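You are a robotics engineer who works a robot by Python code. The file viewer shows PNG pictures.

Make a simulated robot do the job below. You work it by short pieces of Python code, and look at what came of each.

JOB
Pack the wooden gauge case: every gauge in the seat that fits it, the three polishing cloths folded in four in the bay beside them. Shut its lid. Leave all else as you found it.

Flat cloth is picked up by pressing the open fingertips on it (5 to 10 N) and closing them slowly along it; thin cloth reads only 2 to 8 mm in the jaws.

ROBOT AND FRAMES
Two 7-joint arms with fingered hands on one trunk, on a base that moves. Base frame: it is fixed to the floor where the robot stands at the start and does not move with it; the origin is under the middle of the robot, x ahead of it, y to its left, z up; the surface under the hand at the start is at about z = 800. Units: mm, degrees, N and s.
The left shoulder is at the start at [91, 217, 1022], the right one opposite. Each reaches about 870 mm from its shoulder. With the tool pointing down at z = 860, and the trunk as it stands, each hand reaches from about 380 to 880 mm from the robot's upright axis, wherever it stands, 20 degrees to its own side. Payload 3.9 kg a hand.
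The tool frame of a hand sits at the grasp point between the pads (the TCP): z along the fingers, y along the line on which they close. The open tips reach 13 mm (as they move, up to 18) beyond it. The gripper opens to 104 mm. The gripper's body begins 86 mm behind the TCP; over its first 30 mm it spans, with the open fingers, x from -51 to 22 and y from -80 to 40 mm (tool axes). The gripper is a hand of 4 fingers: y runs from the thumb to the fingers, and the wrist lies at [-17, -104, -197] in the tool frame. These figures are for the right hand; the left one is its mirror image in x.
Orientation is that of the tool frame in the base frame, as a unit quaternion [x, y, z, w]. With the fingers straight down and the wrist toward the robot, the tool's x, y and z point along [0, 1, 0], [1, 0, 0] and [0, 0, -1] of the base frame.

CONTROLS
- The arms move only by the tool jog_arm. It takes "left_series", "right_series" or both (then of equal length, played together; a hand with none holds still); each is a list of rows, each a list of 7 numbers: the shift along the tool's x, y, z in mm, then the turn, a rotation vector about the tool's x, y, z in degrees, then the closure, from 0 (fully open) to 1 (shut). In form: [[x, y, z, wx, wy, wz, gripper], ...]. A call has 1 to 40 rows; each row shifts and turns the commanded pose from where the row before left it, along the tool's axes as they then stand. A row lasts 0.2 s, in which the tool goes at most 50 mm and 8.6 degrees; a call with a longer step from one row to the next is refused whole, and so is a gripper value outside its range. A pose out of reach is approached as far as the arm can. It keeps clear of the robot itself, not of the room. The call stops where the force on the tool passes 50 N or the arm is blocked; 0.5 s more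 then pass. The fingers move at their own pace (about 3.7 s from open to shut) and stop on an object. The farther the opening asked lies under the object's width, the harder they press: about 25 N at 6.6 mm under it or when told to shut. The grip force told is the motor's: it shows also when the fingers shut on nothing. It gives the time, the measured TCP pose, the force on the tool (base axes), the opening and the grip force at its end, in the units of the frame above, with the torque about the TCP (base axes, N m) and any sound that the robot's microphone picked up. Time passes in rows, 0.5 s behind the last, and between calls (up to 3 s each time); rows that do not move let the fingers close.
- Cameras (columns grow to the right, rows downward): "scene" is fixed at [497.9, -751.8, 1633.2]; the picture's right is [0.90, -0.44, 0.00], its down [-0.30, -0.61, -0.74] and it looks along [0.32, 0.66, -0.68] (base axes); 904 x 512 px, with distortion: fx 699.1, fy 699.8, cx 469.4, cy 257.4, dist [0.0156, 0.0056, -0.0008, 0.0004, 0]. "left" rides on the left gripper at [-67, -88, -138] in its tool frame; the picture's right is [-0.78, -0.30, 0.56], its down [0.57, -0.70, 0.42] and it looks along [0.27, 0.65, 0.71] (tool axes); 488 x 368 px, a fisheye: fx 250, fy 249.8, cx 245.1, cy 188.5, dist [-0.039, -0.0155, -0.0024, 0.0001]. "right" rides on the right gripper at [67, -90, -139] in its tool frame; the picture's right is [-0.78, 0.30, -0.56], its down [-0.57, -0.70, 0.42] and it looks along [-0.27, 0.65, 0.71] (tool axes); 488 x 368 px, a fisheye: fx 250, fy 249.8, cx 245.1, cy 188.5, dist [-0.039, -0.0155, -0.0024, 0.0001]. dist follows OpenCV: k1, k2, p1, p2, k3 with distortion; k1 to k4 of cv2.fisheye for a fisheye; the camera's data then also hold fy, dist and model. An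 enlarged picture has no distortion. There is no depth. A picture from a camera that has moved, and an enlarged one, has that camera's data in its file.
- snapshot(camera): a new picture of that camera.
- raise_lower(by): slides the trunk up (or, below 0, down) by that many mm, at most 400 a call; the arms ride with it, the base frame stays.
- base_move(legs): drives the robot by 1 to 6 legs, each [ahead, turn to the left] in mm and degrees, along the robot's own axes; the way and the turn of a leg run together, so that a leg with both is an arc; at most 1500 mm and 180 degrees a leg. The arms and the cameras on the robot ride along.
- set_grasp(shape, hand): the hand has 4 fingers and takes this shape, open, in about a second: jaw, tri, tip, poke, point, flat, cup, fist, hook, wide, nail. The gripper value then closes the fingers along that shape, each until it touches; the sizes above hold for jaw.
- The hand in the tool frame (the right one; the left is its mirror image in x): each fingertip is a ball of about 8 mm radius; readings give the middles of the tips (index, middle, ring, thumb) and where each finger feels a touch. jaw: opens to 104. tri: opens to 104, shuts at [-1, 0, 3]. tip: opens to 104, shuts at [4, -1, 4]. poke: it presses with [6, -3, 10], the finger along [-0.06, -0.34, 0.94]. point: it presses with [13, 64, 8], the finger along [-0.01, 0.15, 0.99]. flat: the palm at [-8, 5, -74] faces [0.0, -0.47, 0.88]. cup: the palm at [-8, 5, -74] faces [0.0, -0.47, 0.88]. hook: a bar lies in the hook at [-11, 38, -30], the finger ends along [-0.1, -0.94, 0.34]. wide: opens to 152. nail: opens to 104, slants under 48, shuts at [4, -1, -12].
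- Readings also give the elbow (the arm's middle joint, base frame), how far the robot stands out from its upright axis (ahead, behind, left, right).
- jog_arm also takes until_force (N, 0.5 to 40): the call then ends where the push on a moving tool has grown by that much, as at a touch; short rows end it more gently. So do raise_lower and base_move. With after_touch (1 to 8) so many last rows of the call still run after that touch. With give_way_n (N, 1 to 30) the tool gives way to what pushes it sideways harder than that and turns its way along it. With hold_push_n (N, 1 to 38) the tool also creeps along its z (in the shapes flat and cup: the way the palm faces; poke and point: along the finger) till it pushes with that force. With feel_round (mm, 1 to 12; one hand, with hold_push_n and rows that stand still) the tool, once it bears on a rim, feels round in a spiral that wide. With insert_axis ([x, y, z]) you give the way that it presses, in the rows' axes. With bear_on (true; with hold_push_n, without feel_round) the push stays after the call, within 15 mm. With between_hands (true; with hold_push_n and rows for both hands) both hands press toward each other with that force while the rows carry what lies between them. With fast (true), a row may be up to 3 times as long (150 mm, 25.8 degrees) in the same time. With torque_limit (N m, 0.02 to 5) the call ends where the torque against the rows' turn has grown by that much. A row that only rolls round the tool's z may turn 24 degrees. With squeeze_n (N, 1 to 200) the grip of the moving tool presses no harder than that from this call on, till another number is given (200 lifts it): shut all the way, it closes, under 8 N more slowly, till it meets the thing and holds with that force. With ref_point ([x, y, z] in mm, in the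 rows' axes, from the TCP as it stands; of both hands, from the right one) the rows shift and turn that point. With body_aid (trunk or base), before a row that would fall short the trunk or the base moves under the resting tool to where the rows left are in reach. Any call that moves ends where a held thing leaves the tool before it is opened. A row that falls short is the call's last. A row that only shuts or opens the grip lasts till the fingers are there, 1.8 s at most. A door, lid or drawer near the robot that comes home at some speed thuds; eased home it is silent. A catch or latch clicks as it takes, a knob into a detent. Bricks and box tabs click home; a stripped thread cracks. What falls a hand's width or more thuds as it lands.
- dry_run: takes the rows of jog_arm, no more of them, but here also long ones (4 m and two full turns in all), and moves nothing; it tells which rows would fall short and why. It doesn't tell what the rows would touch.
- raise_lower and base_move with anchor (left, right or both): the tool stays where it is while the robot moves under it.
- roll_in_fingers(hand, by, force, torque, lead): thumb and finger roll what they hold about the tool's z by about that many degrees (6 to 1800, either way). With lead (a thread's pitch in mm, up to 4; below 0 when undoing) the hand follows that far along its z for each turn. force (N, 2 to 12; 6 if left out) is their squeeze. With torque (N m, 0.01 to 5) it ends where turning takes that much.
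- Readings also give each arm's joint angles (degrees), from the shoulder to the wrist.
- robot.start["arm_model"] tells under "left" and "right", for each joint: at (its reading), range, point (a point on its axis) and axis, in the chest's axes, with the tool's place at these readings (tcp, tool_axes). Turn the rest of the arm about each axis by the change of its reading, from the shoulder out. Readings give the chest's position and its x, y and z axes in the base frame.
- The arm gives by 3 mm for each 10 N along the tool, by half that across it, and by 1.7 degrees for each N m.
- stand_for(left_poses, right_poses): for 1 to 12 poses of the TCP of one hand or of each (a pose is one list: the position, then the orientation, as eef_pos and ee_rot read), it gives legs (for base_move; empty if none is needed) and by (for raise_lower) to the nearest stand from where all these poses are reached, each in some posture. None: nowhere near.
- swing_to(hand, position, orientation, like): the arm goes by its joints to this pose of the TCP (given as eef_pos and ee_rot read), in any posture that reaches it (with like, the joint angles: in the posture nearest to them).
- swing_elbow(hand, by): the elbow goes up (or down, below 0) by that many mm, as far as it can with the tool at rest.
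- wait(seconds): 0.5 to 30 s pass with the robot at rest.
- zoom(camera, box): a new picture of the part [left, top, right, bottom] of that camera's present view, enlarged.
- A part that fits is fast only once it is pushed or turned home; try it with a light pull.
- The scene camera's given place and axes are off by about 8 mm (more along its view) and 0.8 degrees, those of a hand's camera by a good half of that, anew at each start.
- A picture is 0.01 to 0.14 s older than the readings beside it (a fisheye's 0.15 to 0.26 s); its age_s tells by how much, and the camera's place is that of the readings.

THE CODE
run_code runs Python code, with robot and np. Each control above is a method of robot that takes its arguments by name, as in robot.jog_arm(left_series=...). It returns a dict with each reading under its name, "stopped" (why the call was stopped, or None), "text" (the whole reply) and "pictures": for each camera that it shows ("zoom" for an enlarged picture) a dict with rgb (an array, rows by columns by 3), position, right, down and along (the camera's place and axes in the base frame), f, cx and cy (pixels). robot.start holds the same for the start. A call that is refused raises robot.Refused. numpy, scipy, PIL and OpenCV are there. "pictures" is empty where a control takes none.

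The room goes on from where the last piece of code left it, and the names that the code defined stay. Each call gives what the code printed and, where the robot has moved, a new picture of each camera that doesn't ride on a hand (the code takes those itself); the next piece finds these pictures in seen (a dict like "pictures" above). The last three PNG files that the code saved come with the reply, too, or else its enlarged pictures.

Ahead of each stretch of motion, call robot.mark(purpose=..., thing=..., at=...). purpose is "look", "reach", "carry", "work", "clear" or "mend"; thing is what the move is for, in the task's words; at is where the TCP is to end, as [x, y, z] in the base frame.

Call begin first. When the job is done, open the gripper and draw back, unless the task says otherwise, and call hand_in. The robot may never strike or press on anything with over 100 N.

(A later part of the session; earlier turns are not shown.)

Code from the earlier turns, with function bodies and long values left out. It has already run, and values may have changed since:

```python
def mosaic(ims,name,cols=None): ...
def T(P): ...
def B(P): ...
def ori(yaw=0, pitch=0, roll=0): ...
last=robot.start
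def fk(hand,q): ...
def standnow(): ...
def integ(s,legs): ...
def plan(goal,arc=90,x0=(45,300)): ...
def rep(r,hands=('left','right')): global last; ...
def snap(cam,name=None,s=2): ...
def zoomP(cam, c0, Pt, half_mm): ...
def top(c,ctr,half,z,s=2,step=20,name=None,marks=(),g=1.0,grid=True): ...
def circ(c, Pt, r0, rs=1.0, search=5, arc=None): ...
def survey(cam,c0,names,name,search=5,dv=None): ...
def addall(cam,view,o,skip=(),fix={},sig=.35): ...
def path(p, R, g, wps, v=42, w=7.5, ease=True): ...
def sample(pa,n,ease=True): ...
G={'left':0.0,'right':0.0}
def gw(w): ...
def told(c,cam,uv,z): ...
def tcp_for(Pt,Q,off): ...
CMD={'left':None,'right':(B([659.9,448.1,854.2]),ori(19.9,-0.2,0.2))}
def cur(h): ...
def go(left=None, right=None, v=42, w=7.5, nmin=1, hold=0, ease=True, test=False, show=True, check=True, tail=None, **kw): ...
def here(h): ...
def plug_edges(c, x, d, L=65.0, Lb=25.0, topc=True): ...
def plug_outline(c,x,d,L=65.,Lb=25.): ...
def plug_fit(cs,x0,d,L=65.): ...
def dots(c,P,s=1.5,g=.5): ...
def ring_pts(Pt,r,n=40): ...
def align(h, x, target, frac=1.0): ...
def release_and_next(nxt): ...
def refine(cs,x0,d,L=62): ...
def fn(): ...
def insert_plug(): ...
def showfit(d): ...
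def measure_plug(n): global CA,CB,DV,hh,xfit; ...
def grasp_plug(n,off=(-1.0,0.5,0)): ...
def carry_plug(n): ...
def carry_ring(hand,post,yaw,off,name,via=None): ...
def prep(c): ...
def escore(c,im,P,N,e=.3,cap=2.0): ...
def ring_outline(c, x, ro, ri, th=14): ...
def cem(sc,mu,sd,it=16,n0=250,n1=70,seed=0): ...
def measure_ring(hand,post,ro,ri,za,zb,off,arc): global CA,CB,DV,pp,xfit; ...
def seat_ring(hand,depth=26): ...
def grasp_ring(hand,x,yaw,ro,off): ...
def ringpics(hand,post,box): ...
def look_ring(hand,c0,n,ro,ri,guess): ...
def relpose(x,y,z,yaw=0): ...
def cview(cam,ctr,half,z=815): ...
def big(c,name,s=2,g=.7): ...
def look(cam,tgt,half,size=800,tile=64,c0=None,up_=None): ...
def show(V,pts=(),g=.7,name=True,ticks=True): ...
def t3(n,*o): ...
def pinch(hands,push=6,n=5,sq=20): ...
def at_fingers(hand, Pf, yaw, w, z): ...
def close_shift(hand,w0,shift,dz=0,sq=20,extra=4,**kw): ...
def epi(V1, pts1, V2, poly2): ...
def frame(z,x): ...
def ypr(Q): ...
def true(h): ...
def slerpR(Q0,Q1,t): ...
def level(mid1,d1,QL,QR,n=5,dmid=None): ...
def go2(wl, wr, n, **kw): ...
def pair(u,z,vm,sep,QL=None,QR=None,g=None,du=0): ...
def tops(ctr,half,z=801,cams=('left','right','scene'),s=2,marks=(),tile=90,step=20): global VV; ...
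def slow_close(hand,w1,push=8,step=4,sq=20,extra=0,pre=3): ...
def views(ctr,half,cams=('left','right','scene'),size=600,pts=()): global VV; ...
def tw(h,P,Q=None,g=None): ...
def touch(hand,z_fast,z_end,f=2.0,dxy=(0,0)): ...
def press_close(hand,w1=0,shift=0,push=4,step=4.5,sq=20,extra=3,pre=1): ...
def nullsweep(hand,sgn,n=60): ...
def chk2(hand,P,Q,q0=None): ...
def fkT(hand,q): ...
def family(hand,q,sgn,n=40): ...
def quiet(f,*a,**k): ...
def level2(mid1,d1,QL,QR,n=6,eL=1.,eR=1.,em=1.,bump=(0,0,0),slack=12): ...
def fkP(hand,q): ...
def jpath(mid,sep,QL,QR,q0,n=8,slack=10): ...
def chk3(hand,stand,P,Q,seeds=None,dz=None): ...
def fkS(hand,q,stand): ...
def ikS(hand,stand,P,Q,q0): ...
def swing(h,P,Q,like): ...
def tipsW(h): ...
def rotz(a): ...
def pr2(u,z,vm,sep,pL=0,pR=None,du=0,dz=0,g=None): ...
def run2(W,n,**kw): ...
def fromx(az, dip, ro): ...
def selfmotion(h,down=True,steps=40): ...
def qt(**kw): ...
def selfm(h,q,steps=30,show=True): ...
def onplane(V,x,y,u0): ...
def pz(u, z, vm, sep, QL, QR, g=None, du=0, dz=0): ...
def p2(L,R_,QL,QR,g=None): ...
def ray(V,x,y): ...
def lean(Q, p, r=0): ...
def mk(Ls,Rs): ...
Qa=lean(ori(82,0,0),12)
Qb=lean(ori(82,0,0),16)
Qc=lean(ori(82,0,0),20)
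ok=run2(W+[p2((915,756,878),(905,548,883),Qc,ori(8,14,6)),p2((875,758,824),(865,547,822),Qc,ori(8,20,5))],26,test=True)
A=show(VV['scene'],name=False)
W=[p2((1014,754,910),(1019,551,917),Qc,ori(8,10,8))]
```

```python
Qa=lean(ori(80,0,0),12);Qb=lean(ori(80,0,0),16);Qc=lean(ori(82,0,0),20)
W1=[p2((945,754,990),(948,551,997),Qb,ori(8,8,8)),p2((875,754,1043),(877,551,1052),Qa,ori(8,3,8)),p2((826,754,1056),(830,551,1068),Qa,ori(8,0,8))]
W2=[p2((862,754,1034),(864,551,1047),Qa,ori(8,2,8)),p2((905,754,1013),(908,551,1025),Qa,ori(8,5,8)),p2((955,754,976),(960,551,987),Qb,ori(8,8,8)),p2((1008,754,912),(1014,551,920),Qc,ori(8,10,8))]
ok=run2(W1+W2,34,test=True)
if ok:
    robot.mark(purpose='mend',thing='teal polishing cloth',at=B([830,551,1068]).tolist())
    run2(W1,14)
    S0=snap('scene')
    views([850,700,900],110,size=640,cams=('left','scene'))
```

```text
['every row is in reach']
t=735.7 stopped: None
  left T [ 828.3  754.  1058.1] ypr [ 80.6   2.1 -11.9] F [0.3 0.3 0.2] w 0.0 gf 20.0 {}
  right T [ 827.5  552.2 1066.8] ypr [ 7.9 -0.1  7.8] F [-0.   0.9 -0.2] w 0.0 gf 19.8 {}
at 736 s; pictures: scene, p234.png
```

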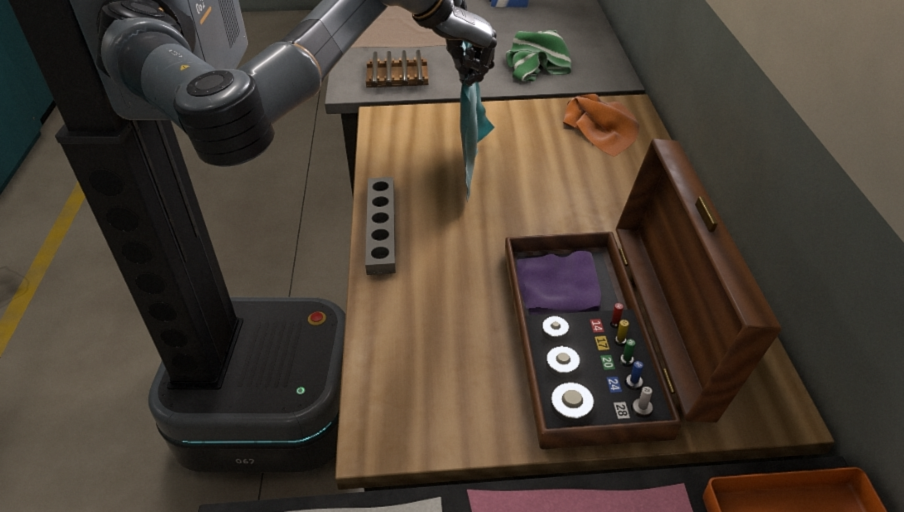

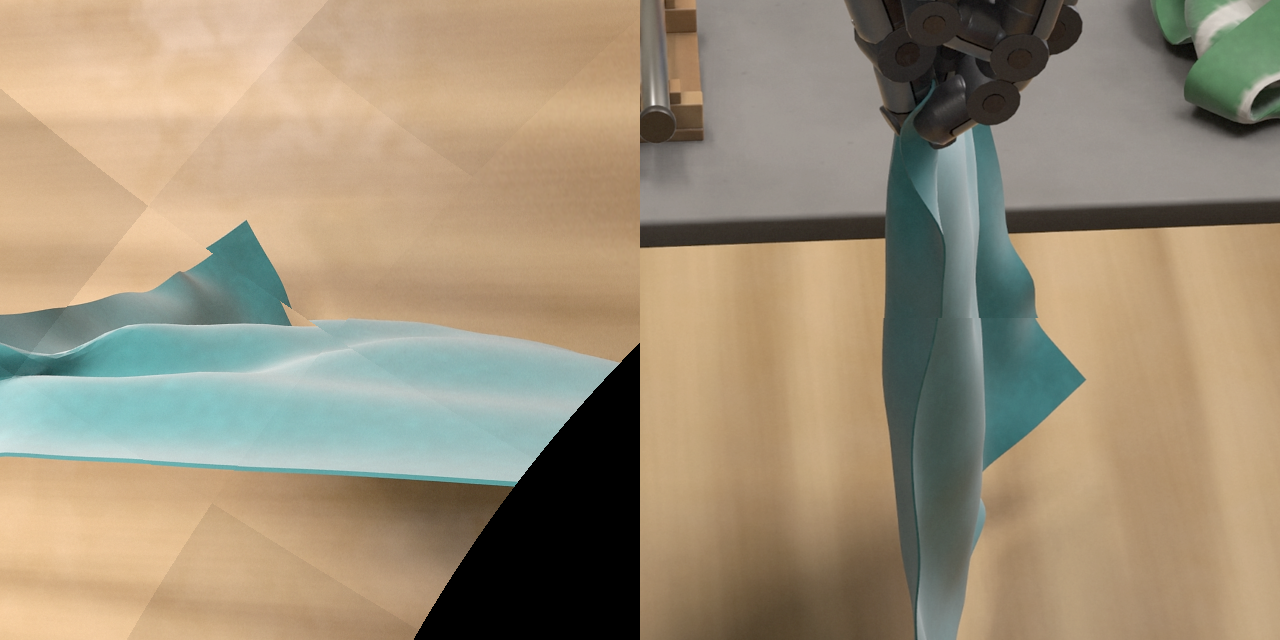

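```python
W2=[p2((824,786,1052),(828,584,1068),Qa,ori(8,0,8)),p2((858,776,1024),(862,575,1047),Qa,ori(8,2,8)),p2((903,762,1004),(908,561,1025),Qa,ori(8,5,8)),p2((955,754,972),(960,552,987),Qb,ori(8,8,8)),p2((1008,753,912),(1014,550,920),Qc,ori(8,10,8))]
robot.mark(purpose='work',thing='teal polishing cloth',at=B([1014,550,920]).tolist())
r=run2(W2,14)
robot.wait(seconds=0.5)
S0=snap('scene')
tops([920,650],160)
```

```text
t=739.4 stopped: None
  left T [1010.3  752.6  914.2] ypr [ 82.8   2.8 -19.8] F [-0.1  0.7  0.4] w 0.0 gf 19.8 {}
  right T [1011.9  550.7  917.9] ypr [8.1 9.7 7.9] F [-0.   0.9  0.8] w 0.0 gf 19.9 {}
at 741 s; pictures: scene, p235.png
```

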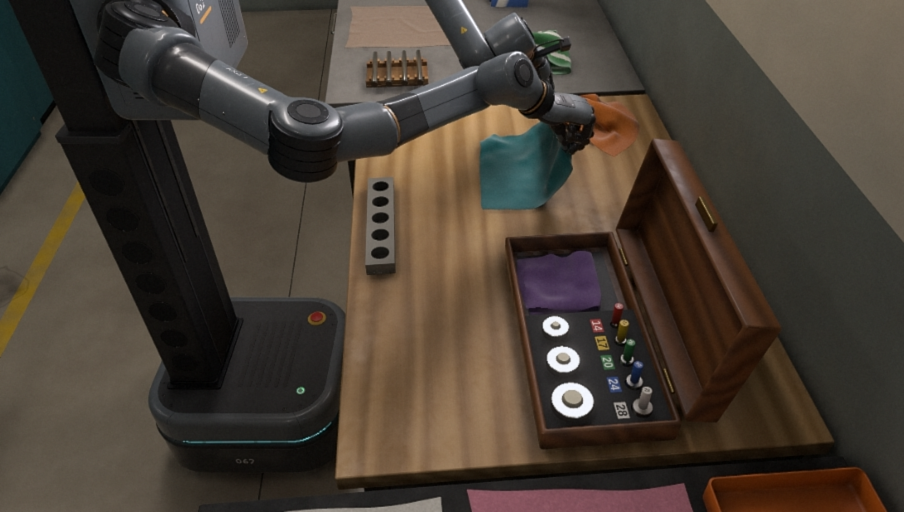

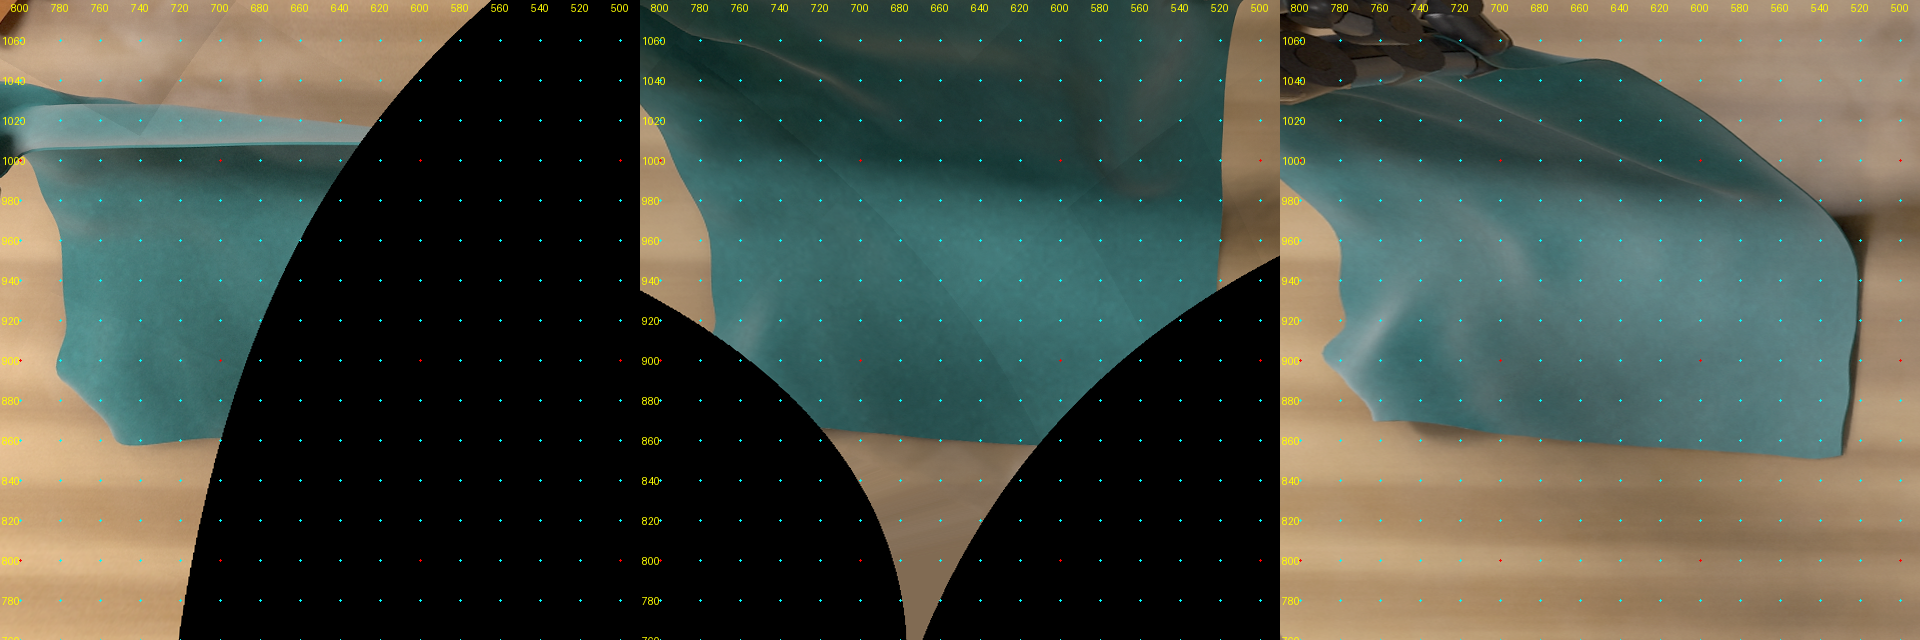

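```python
W=[p2((978,752,903),(974,549,908),Qc,ori(8,10,8)),
   p2((940,753,878),(928,550,884),Qc,ori(8,14,6)),
   p2((908,754,848),(890,551,849),Qc,ori(8,18,5)),
   p2((894,754,826),(875,551,822),Qc,ori(8,20,5))]
ok=run2(W,12,test=True)
robot.mark(purpose='work',thing='teal polishing cloth',at=B([875,551,822]).tolist())
r=run2(W,12)
S0=snap('scene')
tops([920,650],160)
views([895,757,820],60,size=640)
```

```text
['every row is in reach']
t=743.9 stopped: None
  left T [895.9 753.  828.4] ypr [ 82.8   3.  -19.6] F [0.4 0.7 0.4] w 0.0 gf 19.8 {}
  right T [873.2 551.2 820.4] ypr [ 7.9 19.9  4.9] F [-0.5  0.8  0.4] w 0.0 gf 19.7 {}
at 746 s; pictures: scene, p236.png, p237.png
```

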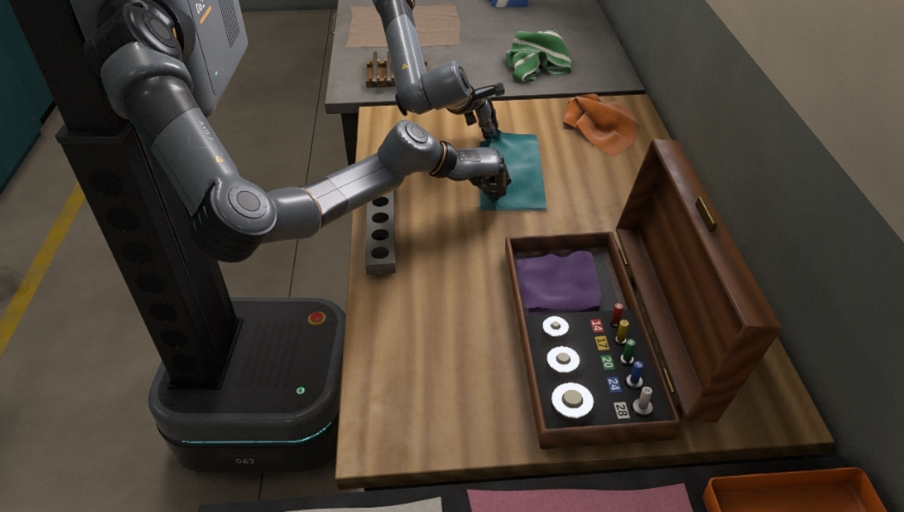

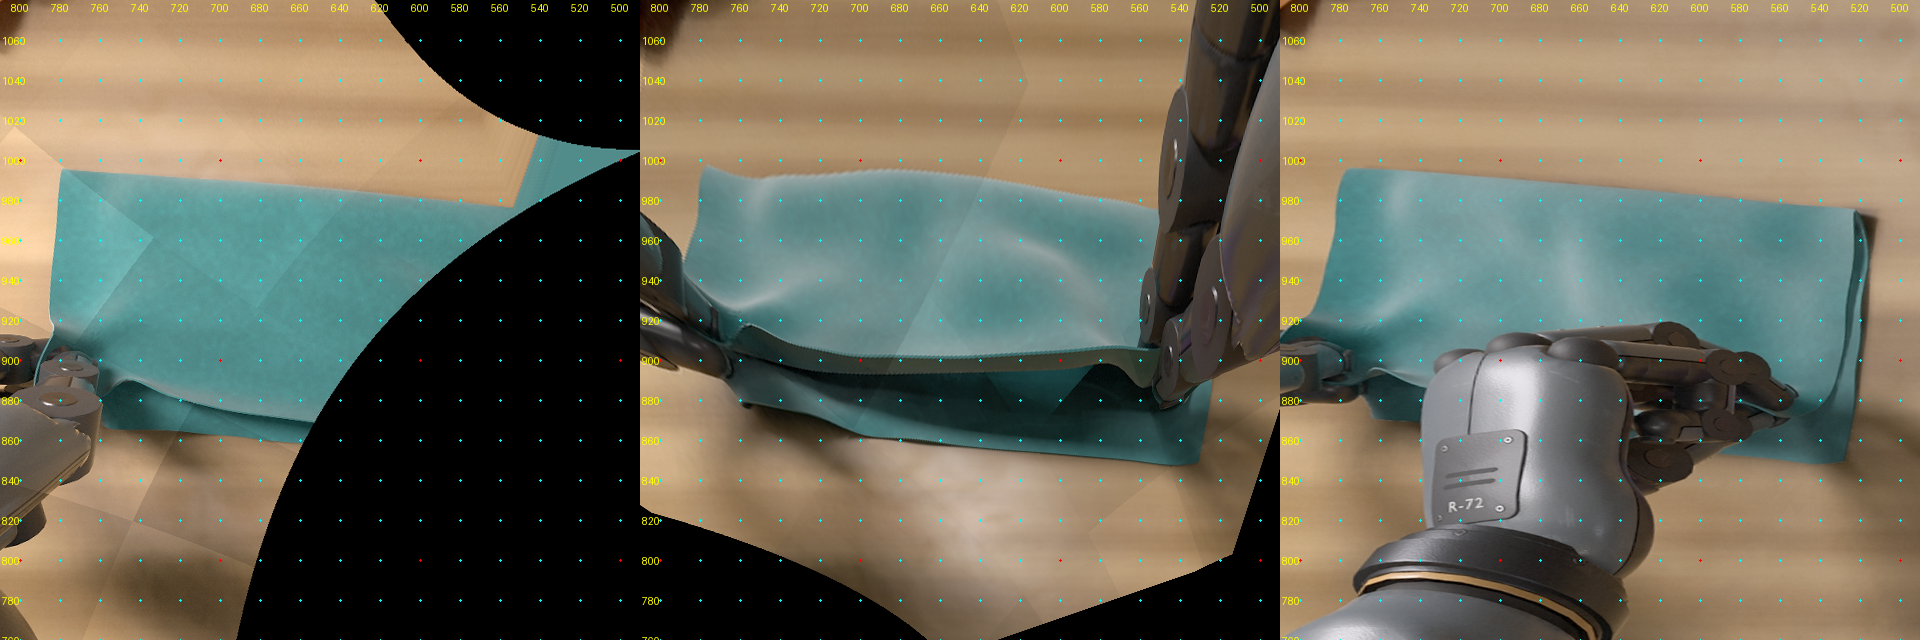

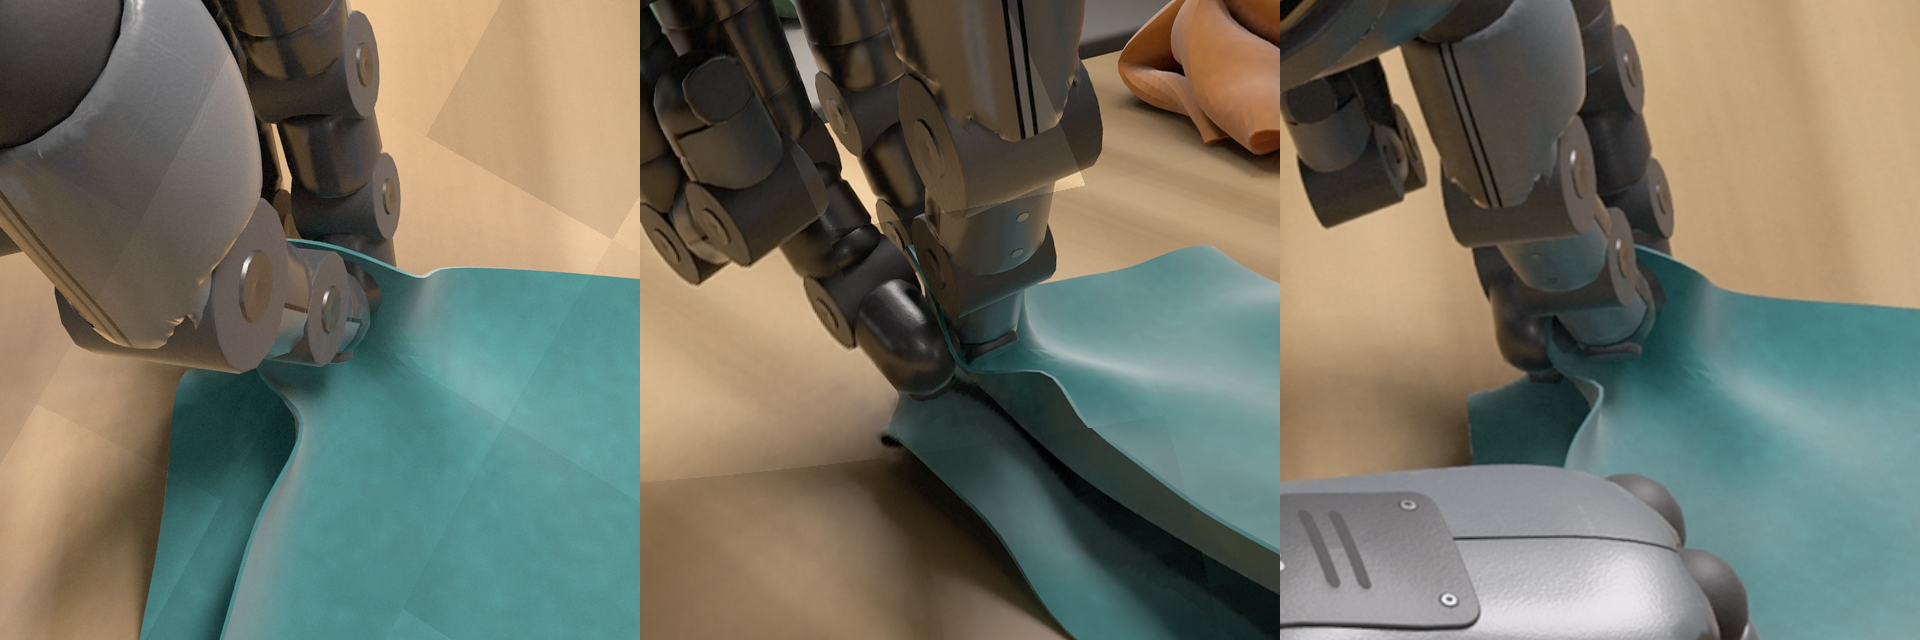

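```python
QRe=ori(8,20,5)
r=run2([p2((887,755,826),(869,551,822),Qc,QRe)],2)
robot.mark(purpose='clear',thing='teal polishing cloth',at=B([830,560,905]).tolist())
rows=[[0]*6+[gw(20)]]*3
r=robot.jog_arm(left_series=rows,right_series=rows);G['left']=G['right']=gw(20);rep(r)
W=[p2((880,775,828),(852,550,829),Qc,QRe),p2((868,802,838),(829,550,844),Qc,QRe),p2((860,835,905),(830,565,905),lean(ori(62,0,0),16),ori(14,12,5),g=gw(36))]
print(run2(W,10,test=True))
r=run2(W,10)
S0=snap('scene')
tops([920,650],160)
print(last['left_joint angles'],last['right_joint angles'])
```

```text
t=750.3 stopped: None
  left T [889.4 754.5 827.8] ypr [ 82.9   2.7 -19.9] F [0.3 0.3 0.2] w 0.0 gf 20.2 {}
  right T [866.7 551.2 820.6] ypr [ 7.8 19.6  4.8] F [-0.8  0.9  0.5] w 0.0 gf 20.1 {}
t=751.6 stopped: None
  left T [889.4 754.3 827.8] ypr [ 82.9   2.7 -19.9] F [0.3 0.6 0.3] w 20.4 gf 0.1 {'left_mean force': [0.54, 0.39, 0.28]}
  right T [866.9 551.7 820.9] ypr [ 8.  19.9  4.9] F [-0.9  0.7  0.7] w 22.2 gf 0.0 {'right_mean force': [-0.49, 1.06, 0.66]}
['every row is in reach']
True
t=754.2 stopped: None
  left T [862.3 834.5 907.6] ypr [ 63.1   7.2 -14.2] F [0.4 0.6 0.1] w 34.4 gf 0.0 {}
  right T [828.  565.9 903.8] ypr [13.8 12.   5.1] F [-0.4  0.8  0.3] w 35.9 gf 0.1 {}
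[71.0, 61.4, -88.8, 122.1, 41.4, -101.8, 152.3] [45.7, 63.5, -67.1, 125.3, 21.2, -51.8, 71.8]
at 754 s; pictures: scene, p238.png
```

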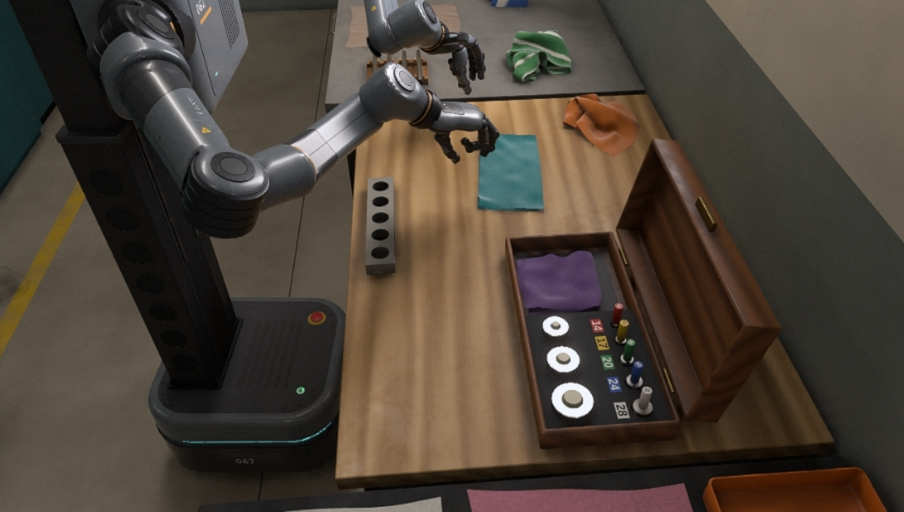

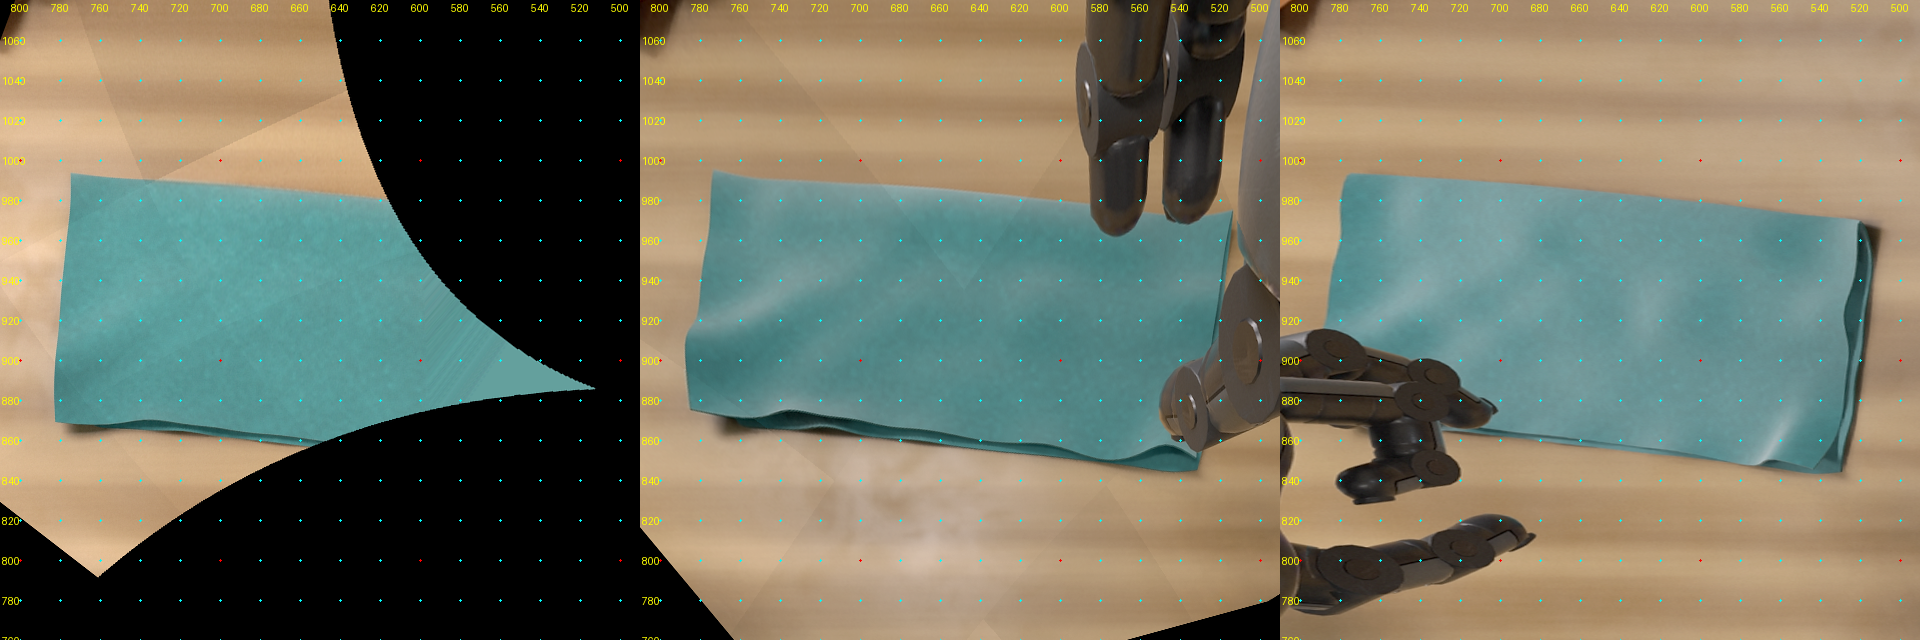

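```python
st=standnow()
C=np.array([992,773.])
for yw in (40,45,50):
    d=np.array([np.cos(np.radians(yw)),np.sin(np.radians(yw))]);P=C-17*d
    print(yw,P,qt(right=[tw('right',(925,690,890),ori(32,6,0),gw(37)),tw('right',(*P,850),ori(yw,4,0)),tw('right',(*P,801),ori(yw,4,0))]))
q0=np.array(last['left_joint angles'])
q1,e,m,el=ikS('left',st,(850,900,915),ori(0,0,-40),[-8.8,67.6,-2.5,123,72.8,-40.6,45]);print(q1,e,m)
for t in np.linspace(0,1,7):
    P,R,E,Wr=fkS('left',q0+(q1-q0)*t,st);print(P.round(),T(R[:,2]).round(2),E.round(),Wr.round())
print(qt(left=[tw('left',(850,900,915),ori(0,0,-40),gw(38))]))
```

```text
40 [979.  762.1] (True, "10 rows: ['every row is in reach']")
45 [980. 761.] (True, "10 rows: ['every row is in reach']")
50 [981.1 760. ] (True, "10 rows: ['every row is in reach']")
[ -2.9  51.3   0.6 120.5  65.9 -55.2  40.2] 0.0004888313300622912 23.542333908816147
[863. 835. 907.] [ 0.3 -0.  -1. ] [ 628. 1068. 1168.] [ 748.  750. 1079.]
[839. 787. 879.] [ 0.  -0.2 -1. ] [ 614. 1076. 1124.] [ 755.  757. 1084.]
[823. 756. 873.] [-0.2 -0.3 -0.9] [ 590. 1086. 1084.] [ 766.  782. 1088.]
[820. 748. 882.] [-0.3 -0.5 -0.8] [ 557. 1097. 1048.] [ 777.  825. 1087.]
[829. 768. 895.] [-0.3 -0.6 -0.8] [ 516. 1108. 1020.] [ 782.  885. 1080.]
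[843. 819. 908.] [-0.2 -0.6 -0.8] [ 467. 1117. 1000.] [ 774.  958. 1069.]
[853. 900. 918.] [ 0.  -0.6 -0.8] [ 413. 1124.  990.] [ 749. 1039. 1058.]
(True, "10 rows: ['every row is in reach']")
at 754 s; pictures: scene
```

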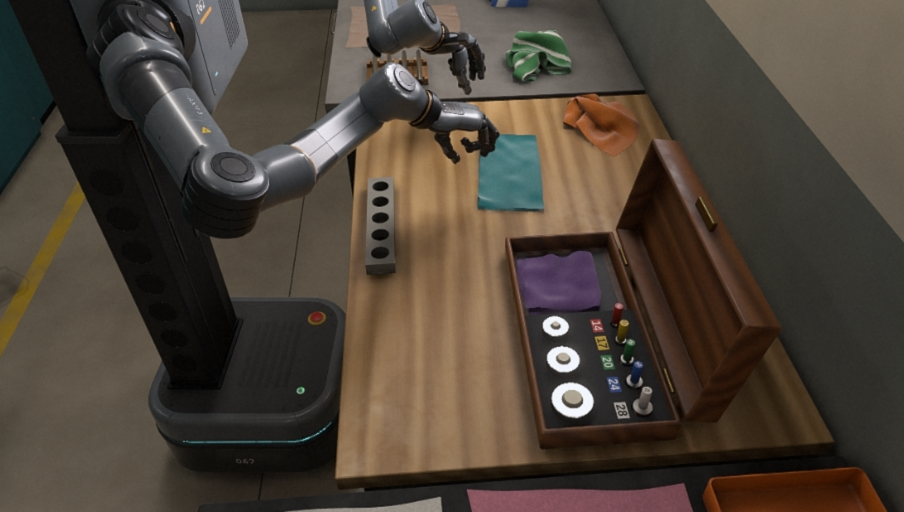

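```python
yw=48;d=np.array([np.cos(np.radians(yw)),np.sin(np.radians(yw))]);P=C-18*d;Qp=ori(yw,4,0)
WL=[tw('left',(855,890,912),ori(15,4,-30),gw(38)),tw('left',(850,900,915),ori(0,0,-40))]
WR=[tw('right',(900,640,895),ori(28,8,2),gw(37)),tw('right',(P[0]-8,P[1]-12,858),Qp),tw('right',(*P,824),Qp)]
ok=qt(left=WL,right=WR,v=30);print(ok)
if ok[0]:
    robot.mark(purpose='reach',thing='teal polishing cloth',at=B([*P,811]).tolist())
    go(left=WL,right=WR,v=30)
    p0=here('right')
    go(right=[(np.r_[p0[:2],803],None,None)],v=3,ease=False,until_force=2,check=False)
    S0=snap('scene')
    print(tipsW('right'),last['left_joint angles'],last['right_joint angles'])
    views([978,758,810],50,size=640)
```

```text
(True, "11 rows: ['every row is in reach']")
t=757.0 stopped: None
  left T [851.7 899.2 917.1] ypr [  0.4   0.2 -40.1] F [ 0.1  0.1 -0.6] w 36.3 gf 0.2 {}
  right T [977.7 760.3 822.4] ypr [48.1  3.8 -0.3] F [-0.3  0.7  0.5] w 34.8 gf 0.0 {}
t=758.8 stopped: stopped in row 6 (right hand): the force on the tool changed by as much as was asked; the commanded pose now lies on the row's line, as far along as the tool got
  right T [977.8 760.3 810.9] ypr [48.1  3.8 -0.3] F [-0.5  0.5  0.5] w 37.4 gf 0.0 {}
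   stopped in row 6 (right hand) the force on the tool changed by as much as was asked; the commanded pose now lies on the row's line, as far along as the tool got
  > ["stopped in row 6 (right hand): the force on the tool changed by as much as was asked; the commanded pose now lies on the row's line, as far along as the tool got"]
[array([990.9, 785.1, 810.8]), array([1005.6,  772.3,  810.5]), array([994.3, 732.1, 866.9]), array([962.3, 740.1, 809.7])] [52.6, 99.4, -88.1, 115.1, 7.8, 4.8, 128.7] [73.5, 9.8, -79.7, 49.9, 77.6, -33.7, 2.1]
at 759 s; pictures: scene, p239.png
```

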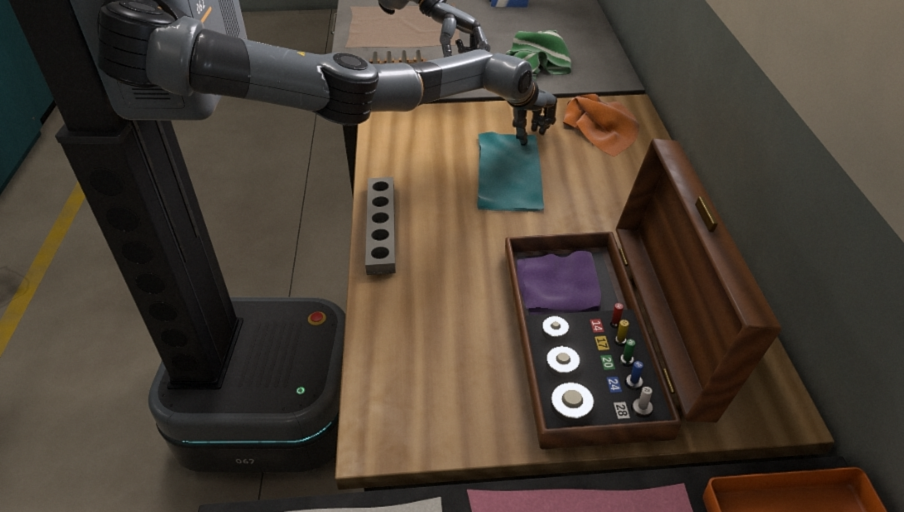

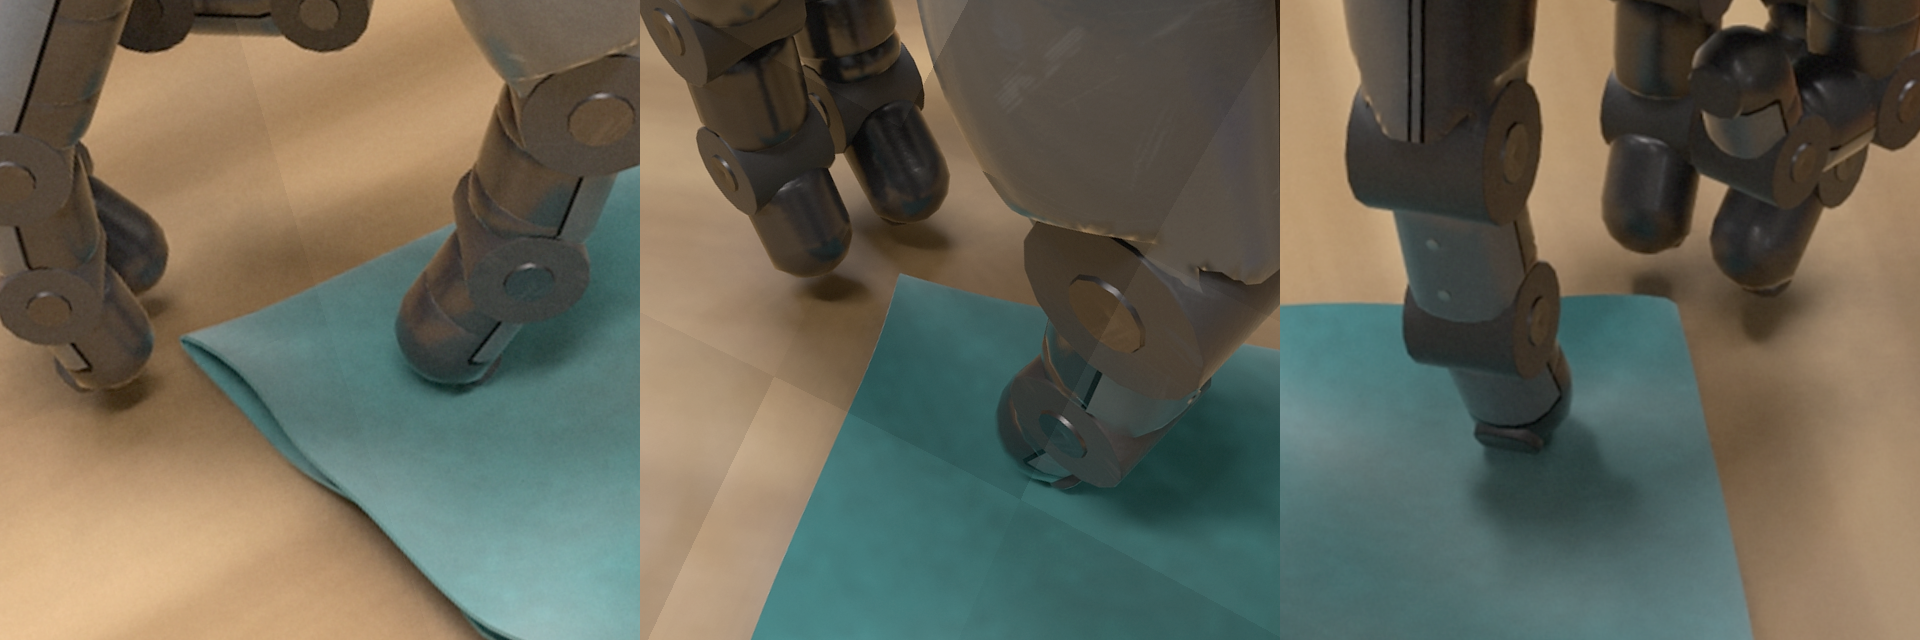

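```python
r=press_close('right',w1=14,shift=-19,push=5,extra=1)
S0=snap('scene')
print(tipsW('right'))
views([970,748,812],50,size=640)
```

```text
t=761.3 stopped: stopped in row 8 (right hand): the held thing left the tool; the commanded pose is now the measured one
  right T [965.7 746.9 809.4] ypr [48.1  3.9 -0.3] F [0.2 2.1 5.2] w 15.2 gf 0.1 {}
   stopped in row 8 (right hand) the held thing left the tool; the commanded pose is now the measured one
t=761.9 stopped: None
  right T [964.9 745.9 810.3] ypr [48.1  3.9 -0.4] F [0.6 1.8 5.9] w 13.7 gf 0.0 {}
[[7.6, 15.5, 4.6], [-10.4, 13.7, 4.2], [-29.9, -7.7, -54.5], [-0.3, -16.3, 2.9]]
[array([971.8, 762.7, 808.7]), array([983.9, 749.3, 809.1]), array([981.2, 717.7, 866.4]), array([956.4, 733.7, 808.3])]
at 762 s; pictures: scene, p240.png
```

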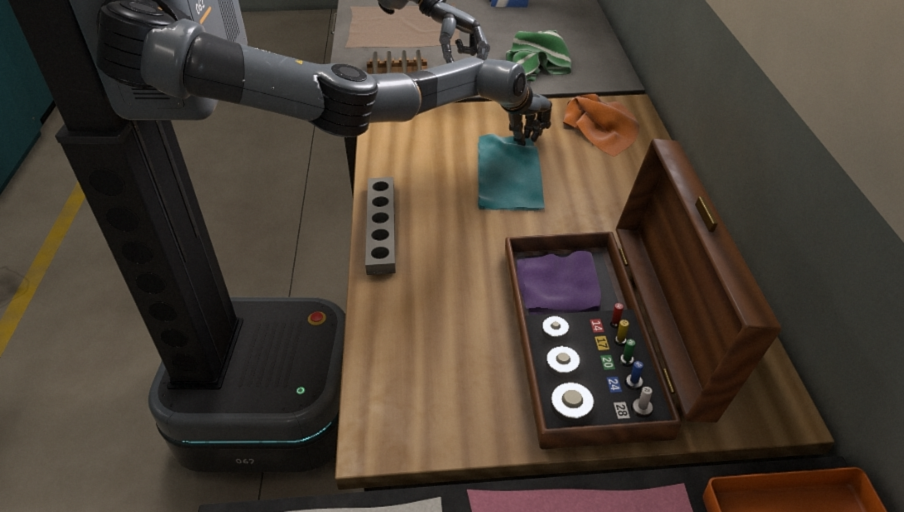

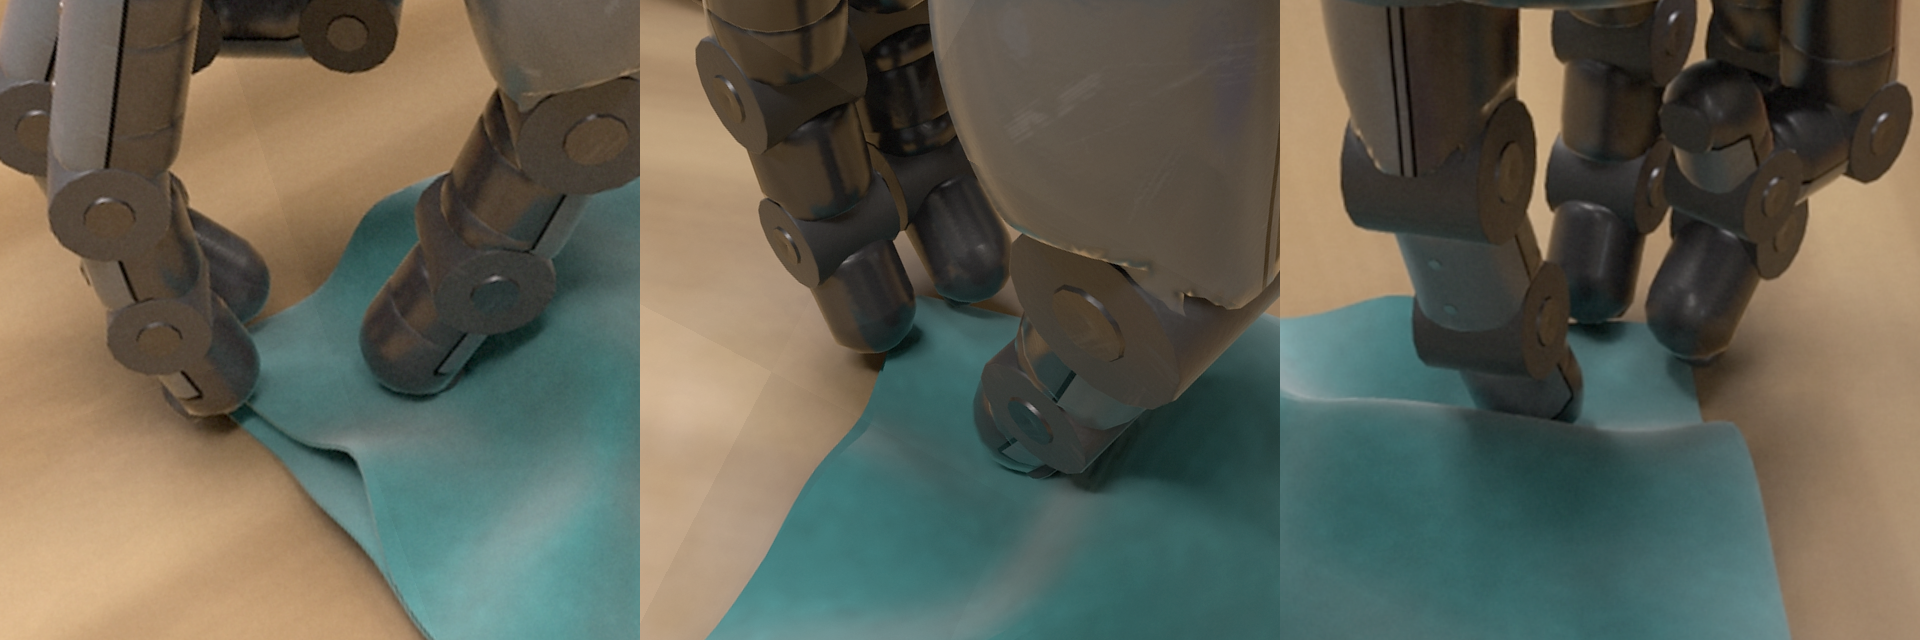

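```python
robot.mark(purpose='mend',thing='teal polishing cloth',at=B([960,738,810]).tolist())
p=true('right');d3=np.r_[d,0]
go(right=[tw('right',p+[0,0,7]-3*d3,ori(48,1,0),gw(22)),tw('right',p+[0,0,7]-8*d3,ori(48,-1,0),gw(31))],nmin=4,hold=1,v=10)
p0=here('right')
go(right=[(np.r_[p0[:2],803],None,None)],v=3,ease=False,until_force=2.5,check=False)
S0=snap('scene')
print(tipsW('right'))
views([965,745,812],50,size=640)
```

```text
t=763.0 stopped: None
  right T [960.  739.  814.4] ypr [48.  -0.8  0. ] F [-0.1  0.6  0.5] w 30.7 gf 0.1 {}
t=764.3 stopped: stopped in row 4 (right hand): the force on the tool changed by as much as was asked; the commanded pose now lies on the row's line, as far along as the tool got
  right T [959.3 738.9 808.6] ypr [48.  -0.9 -0. ] F [-0.3  0.5  0.7] w 30.3 gf 0.0 {}
   stopped in row 4 (right hand) the force on the tool changed by as much as was asked; the commanded pose now lies on the row's line, as far along as the tool got
  > ["stopped in row 4 (right hand): the force on the tool changed by as much as was asked; the commanded pose now lies on the row's line, as far along as the tool got"]
[array([970.2, 762.3, 806.3]), array([984.6, 748.4, 806. ]), array([979. , 713.9, 865.2]), array([944.8, 719.5, 808. ])]
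at 764 s; pictures: scene, p241.png
```

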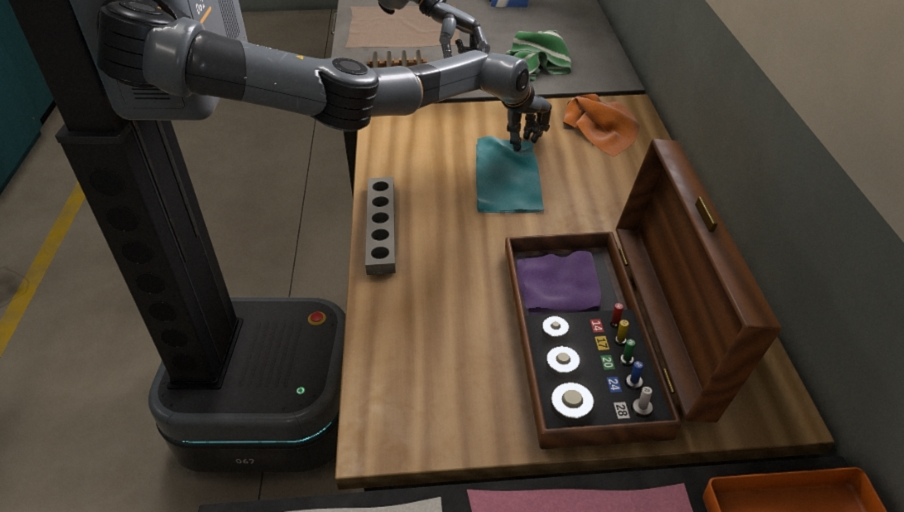

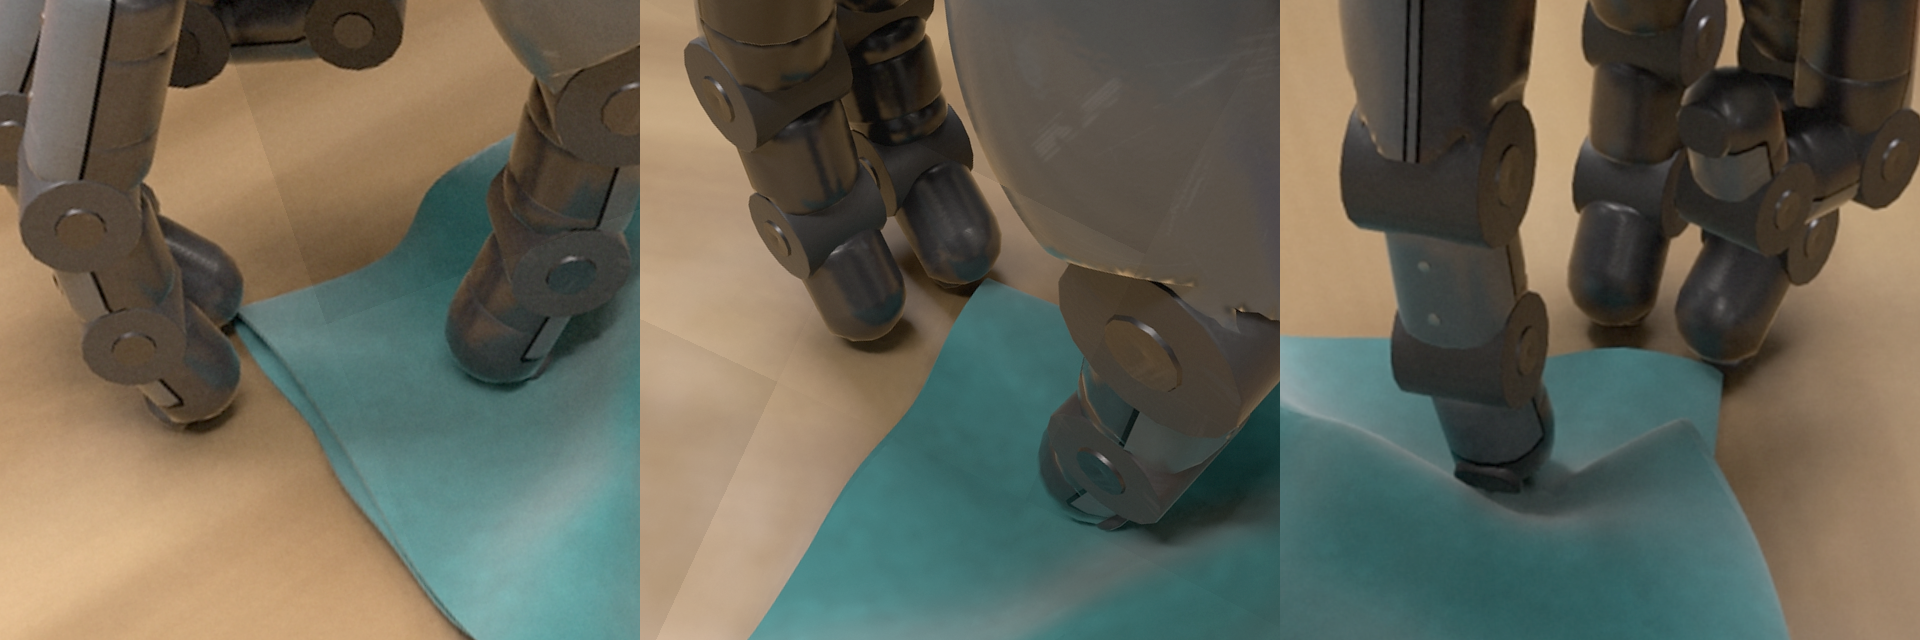

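```python
g=G['right']
r=robot.jog_arm(right_series=[[-1.6,0,0,0,0,4,g],[-1.6,0,0,0,0,4,g]]);CMD['right']=None;rep(r,('right',))
r=press_close('right',w1=10,shift=-8,push=6,extra=1,step=4)
S0=snap('scene')
print(tipsW('right'))
views([957,732,812],50,size=640)
```

```text
t=765.2 stopped: None
  right T [962.  736.7 808.8] ypr [39.8 -1.1  0. ] F [-0.2  0.8  0.8] w 30.3 gf 0.1 {}
t=767.3 stopped: None
  right T [956.7 733.5 807.7] ypr [39.8 -0.6  0. ] F [1.2 2.2 6.1] w 8.9 gf 3.2 {'right_touch': [[12.5, 11.2, 11.4], None, None, None]}
[[8.3, 10.5, 2.2], [-10.9, 10.4, 2.7], [-29.5, -5.1, -63.6], [1.7, -5.5, 0.5]]
[array([961.4, 746.6, 807.4]), array([973.6, 731.8, 806.9]), array([974.1, 708. , 873.3]), array([953.4, 731.3, 809.3])]
at 768 s; pictures: scene, p242.png
```

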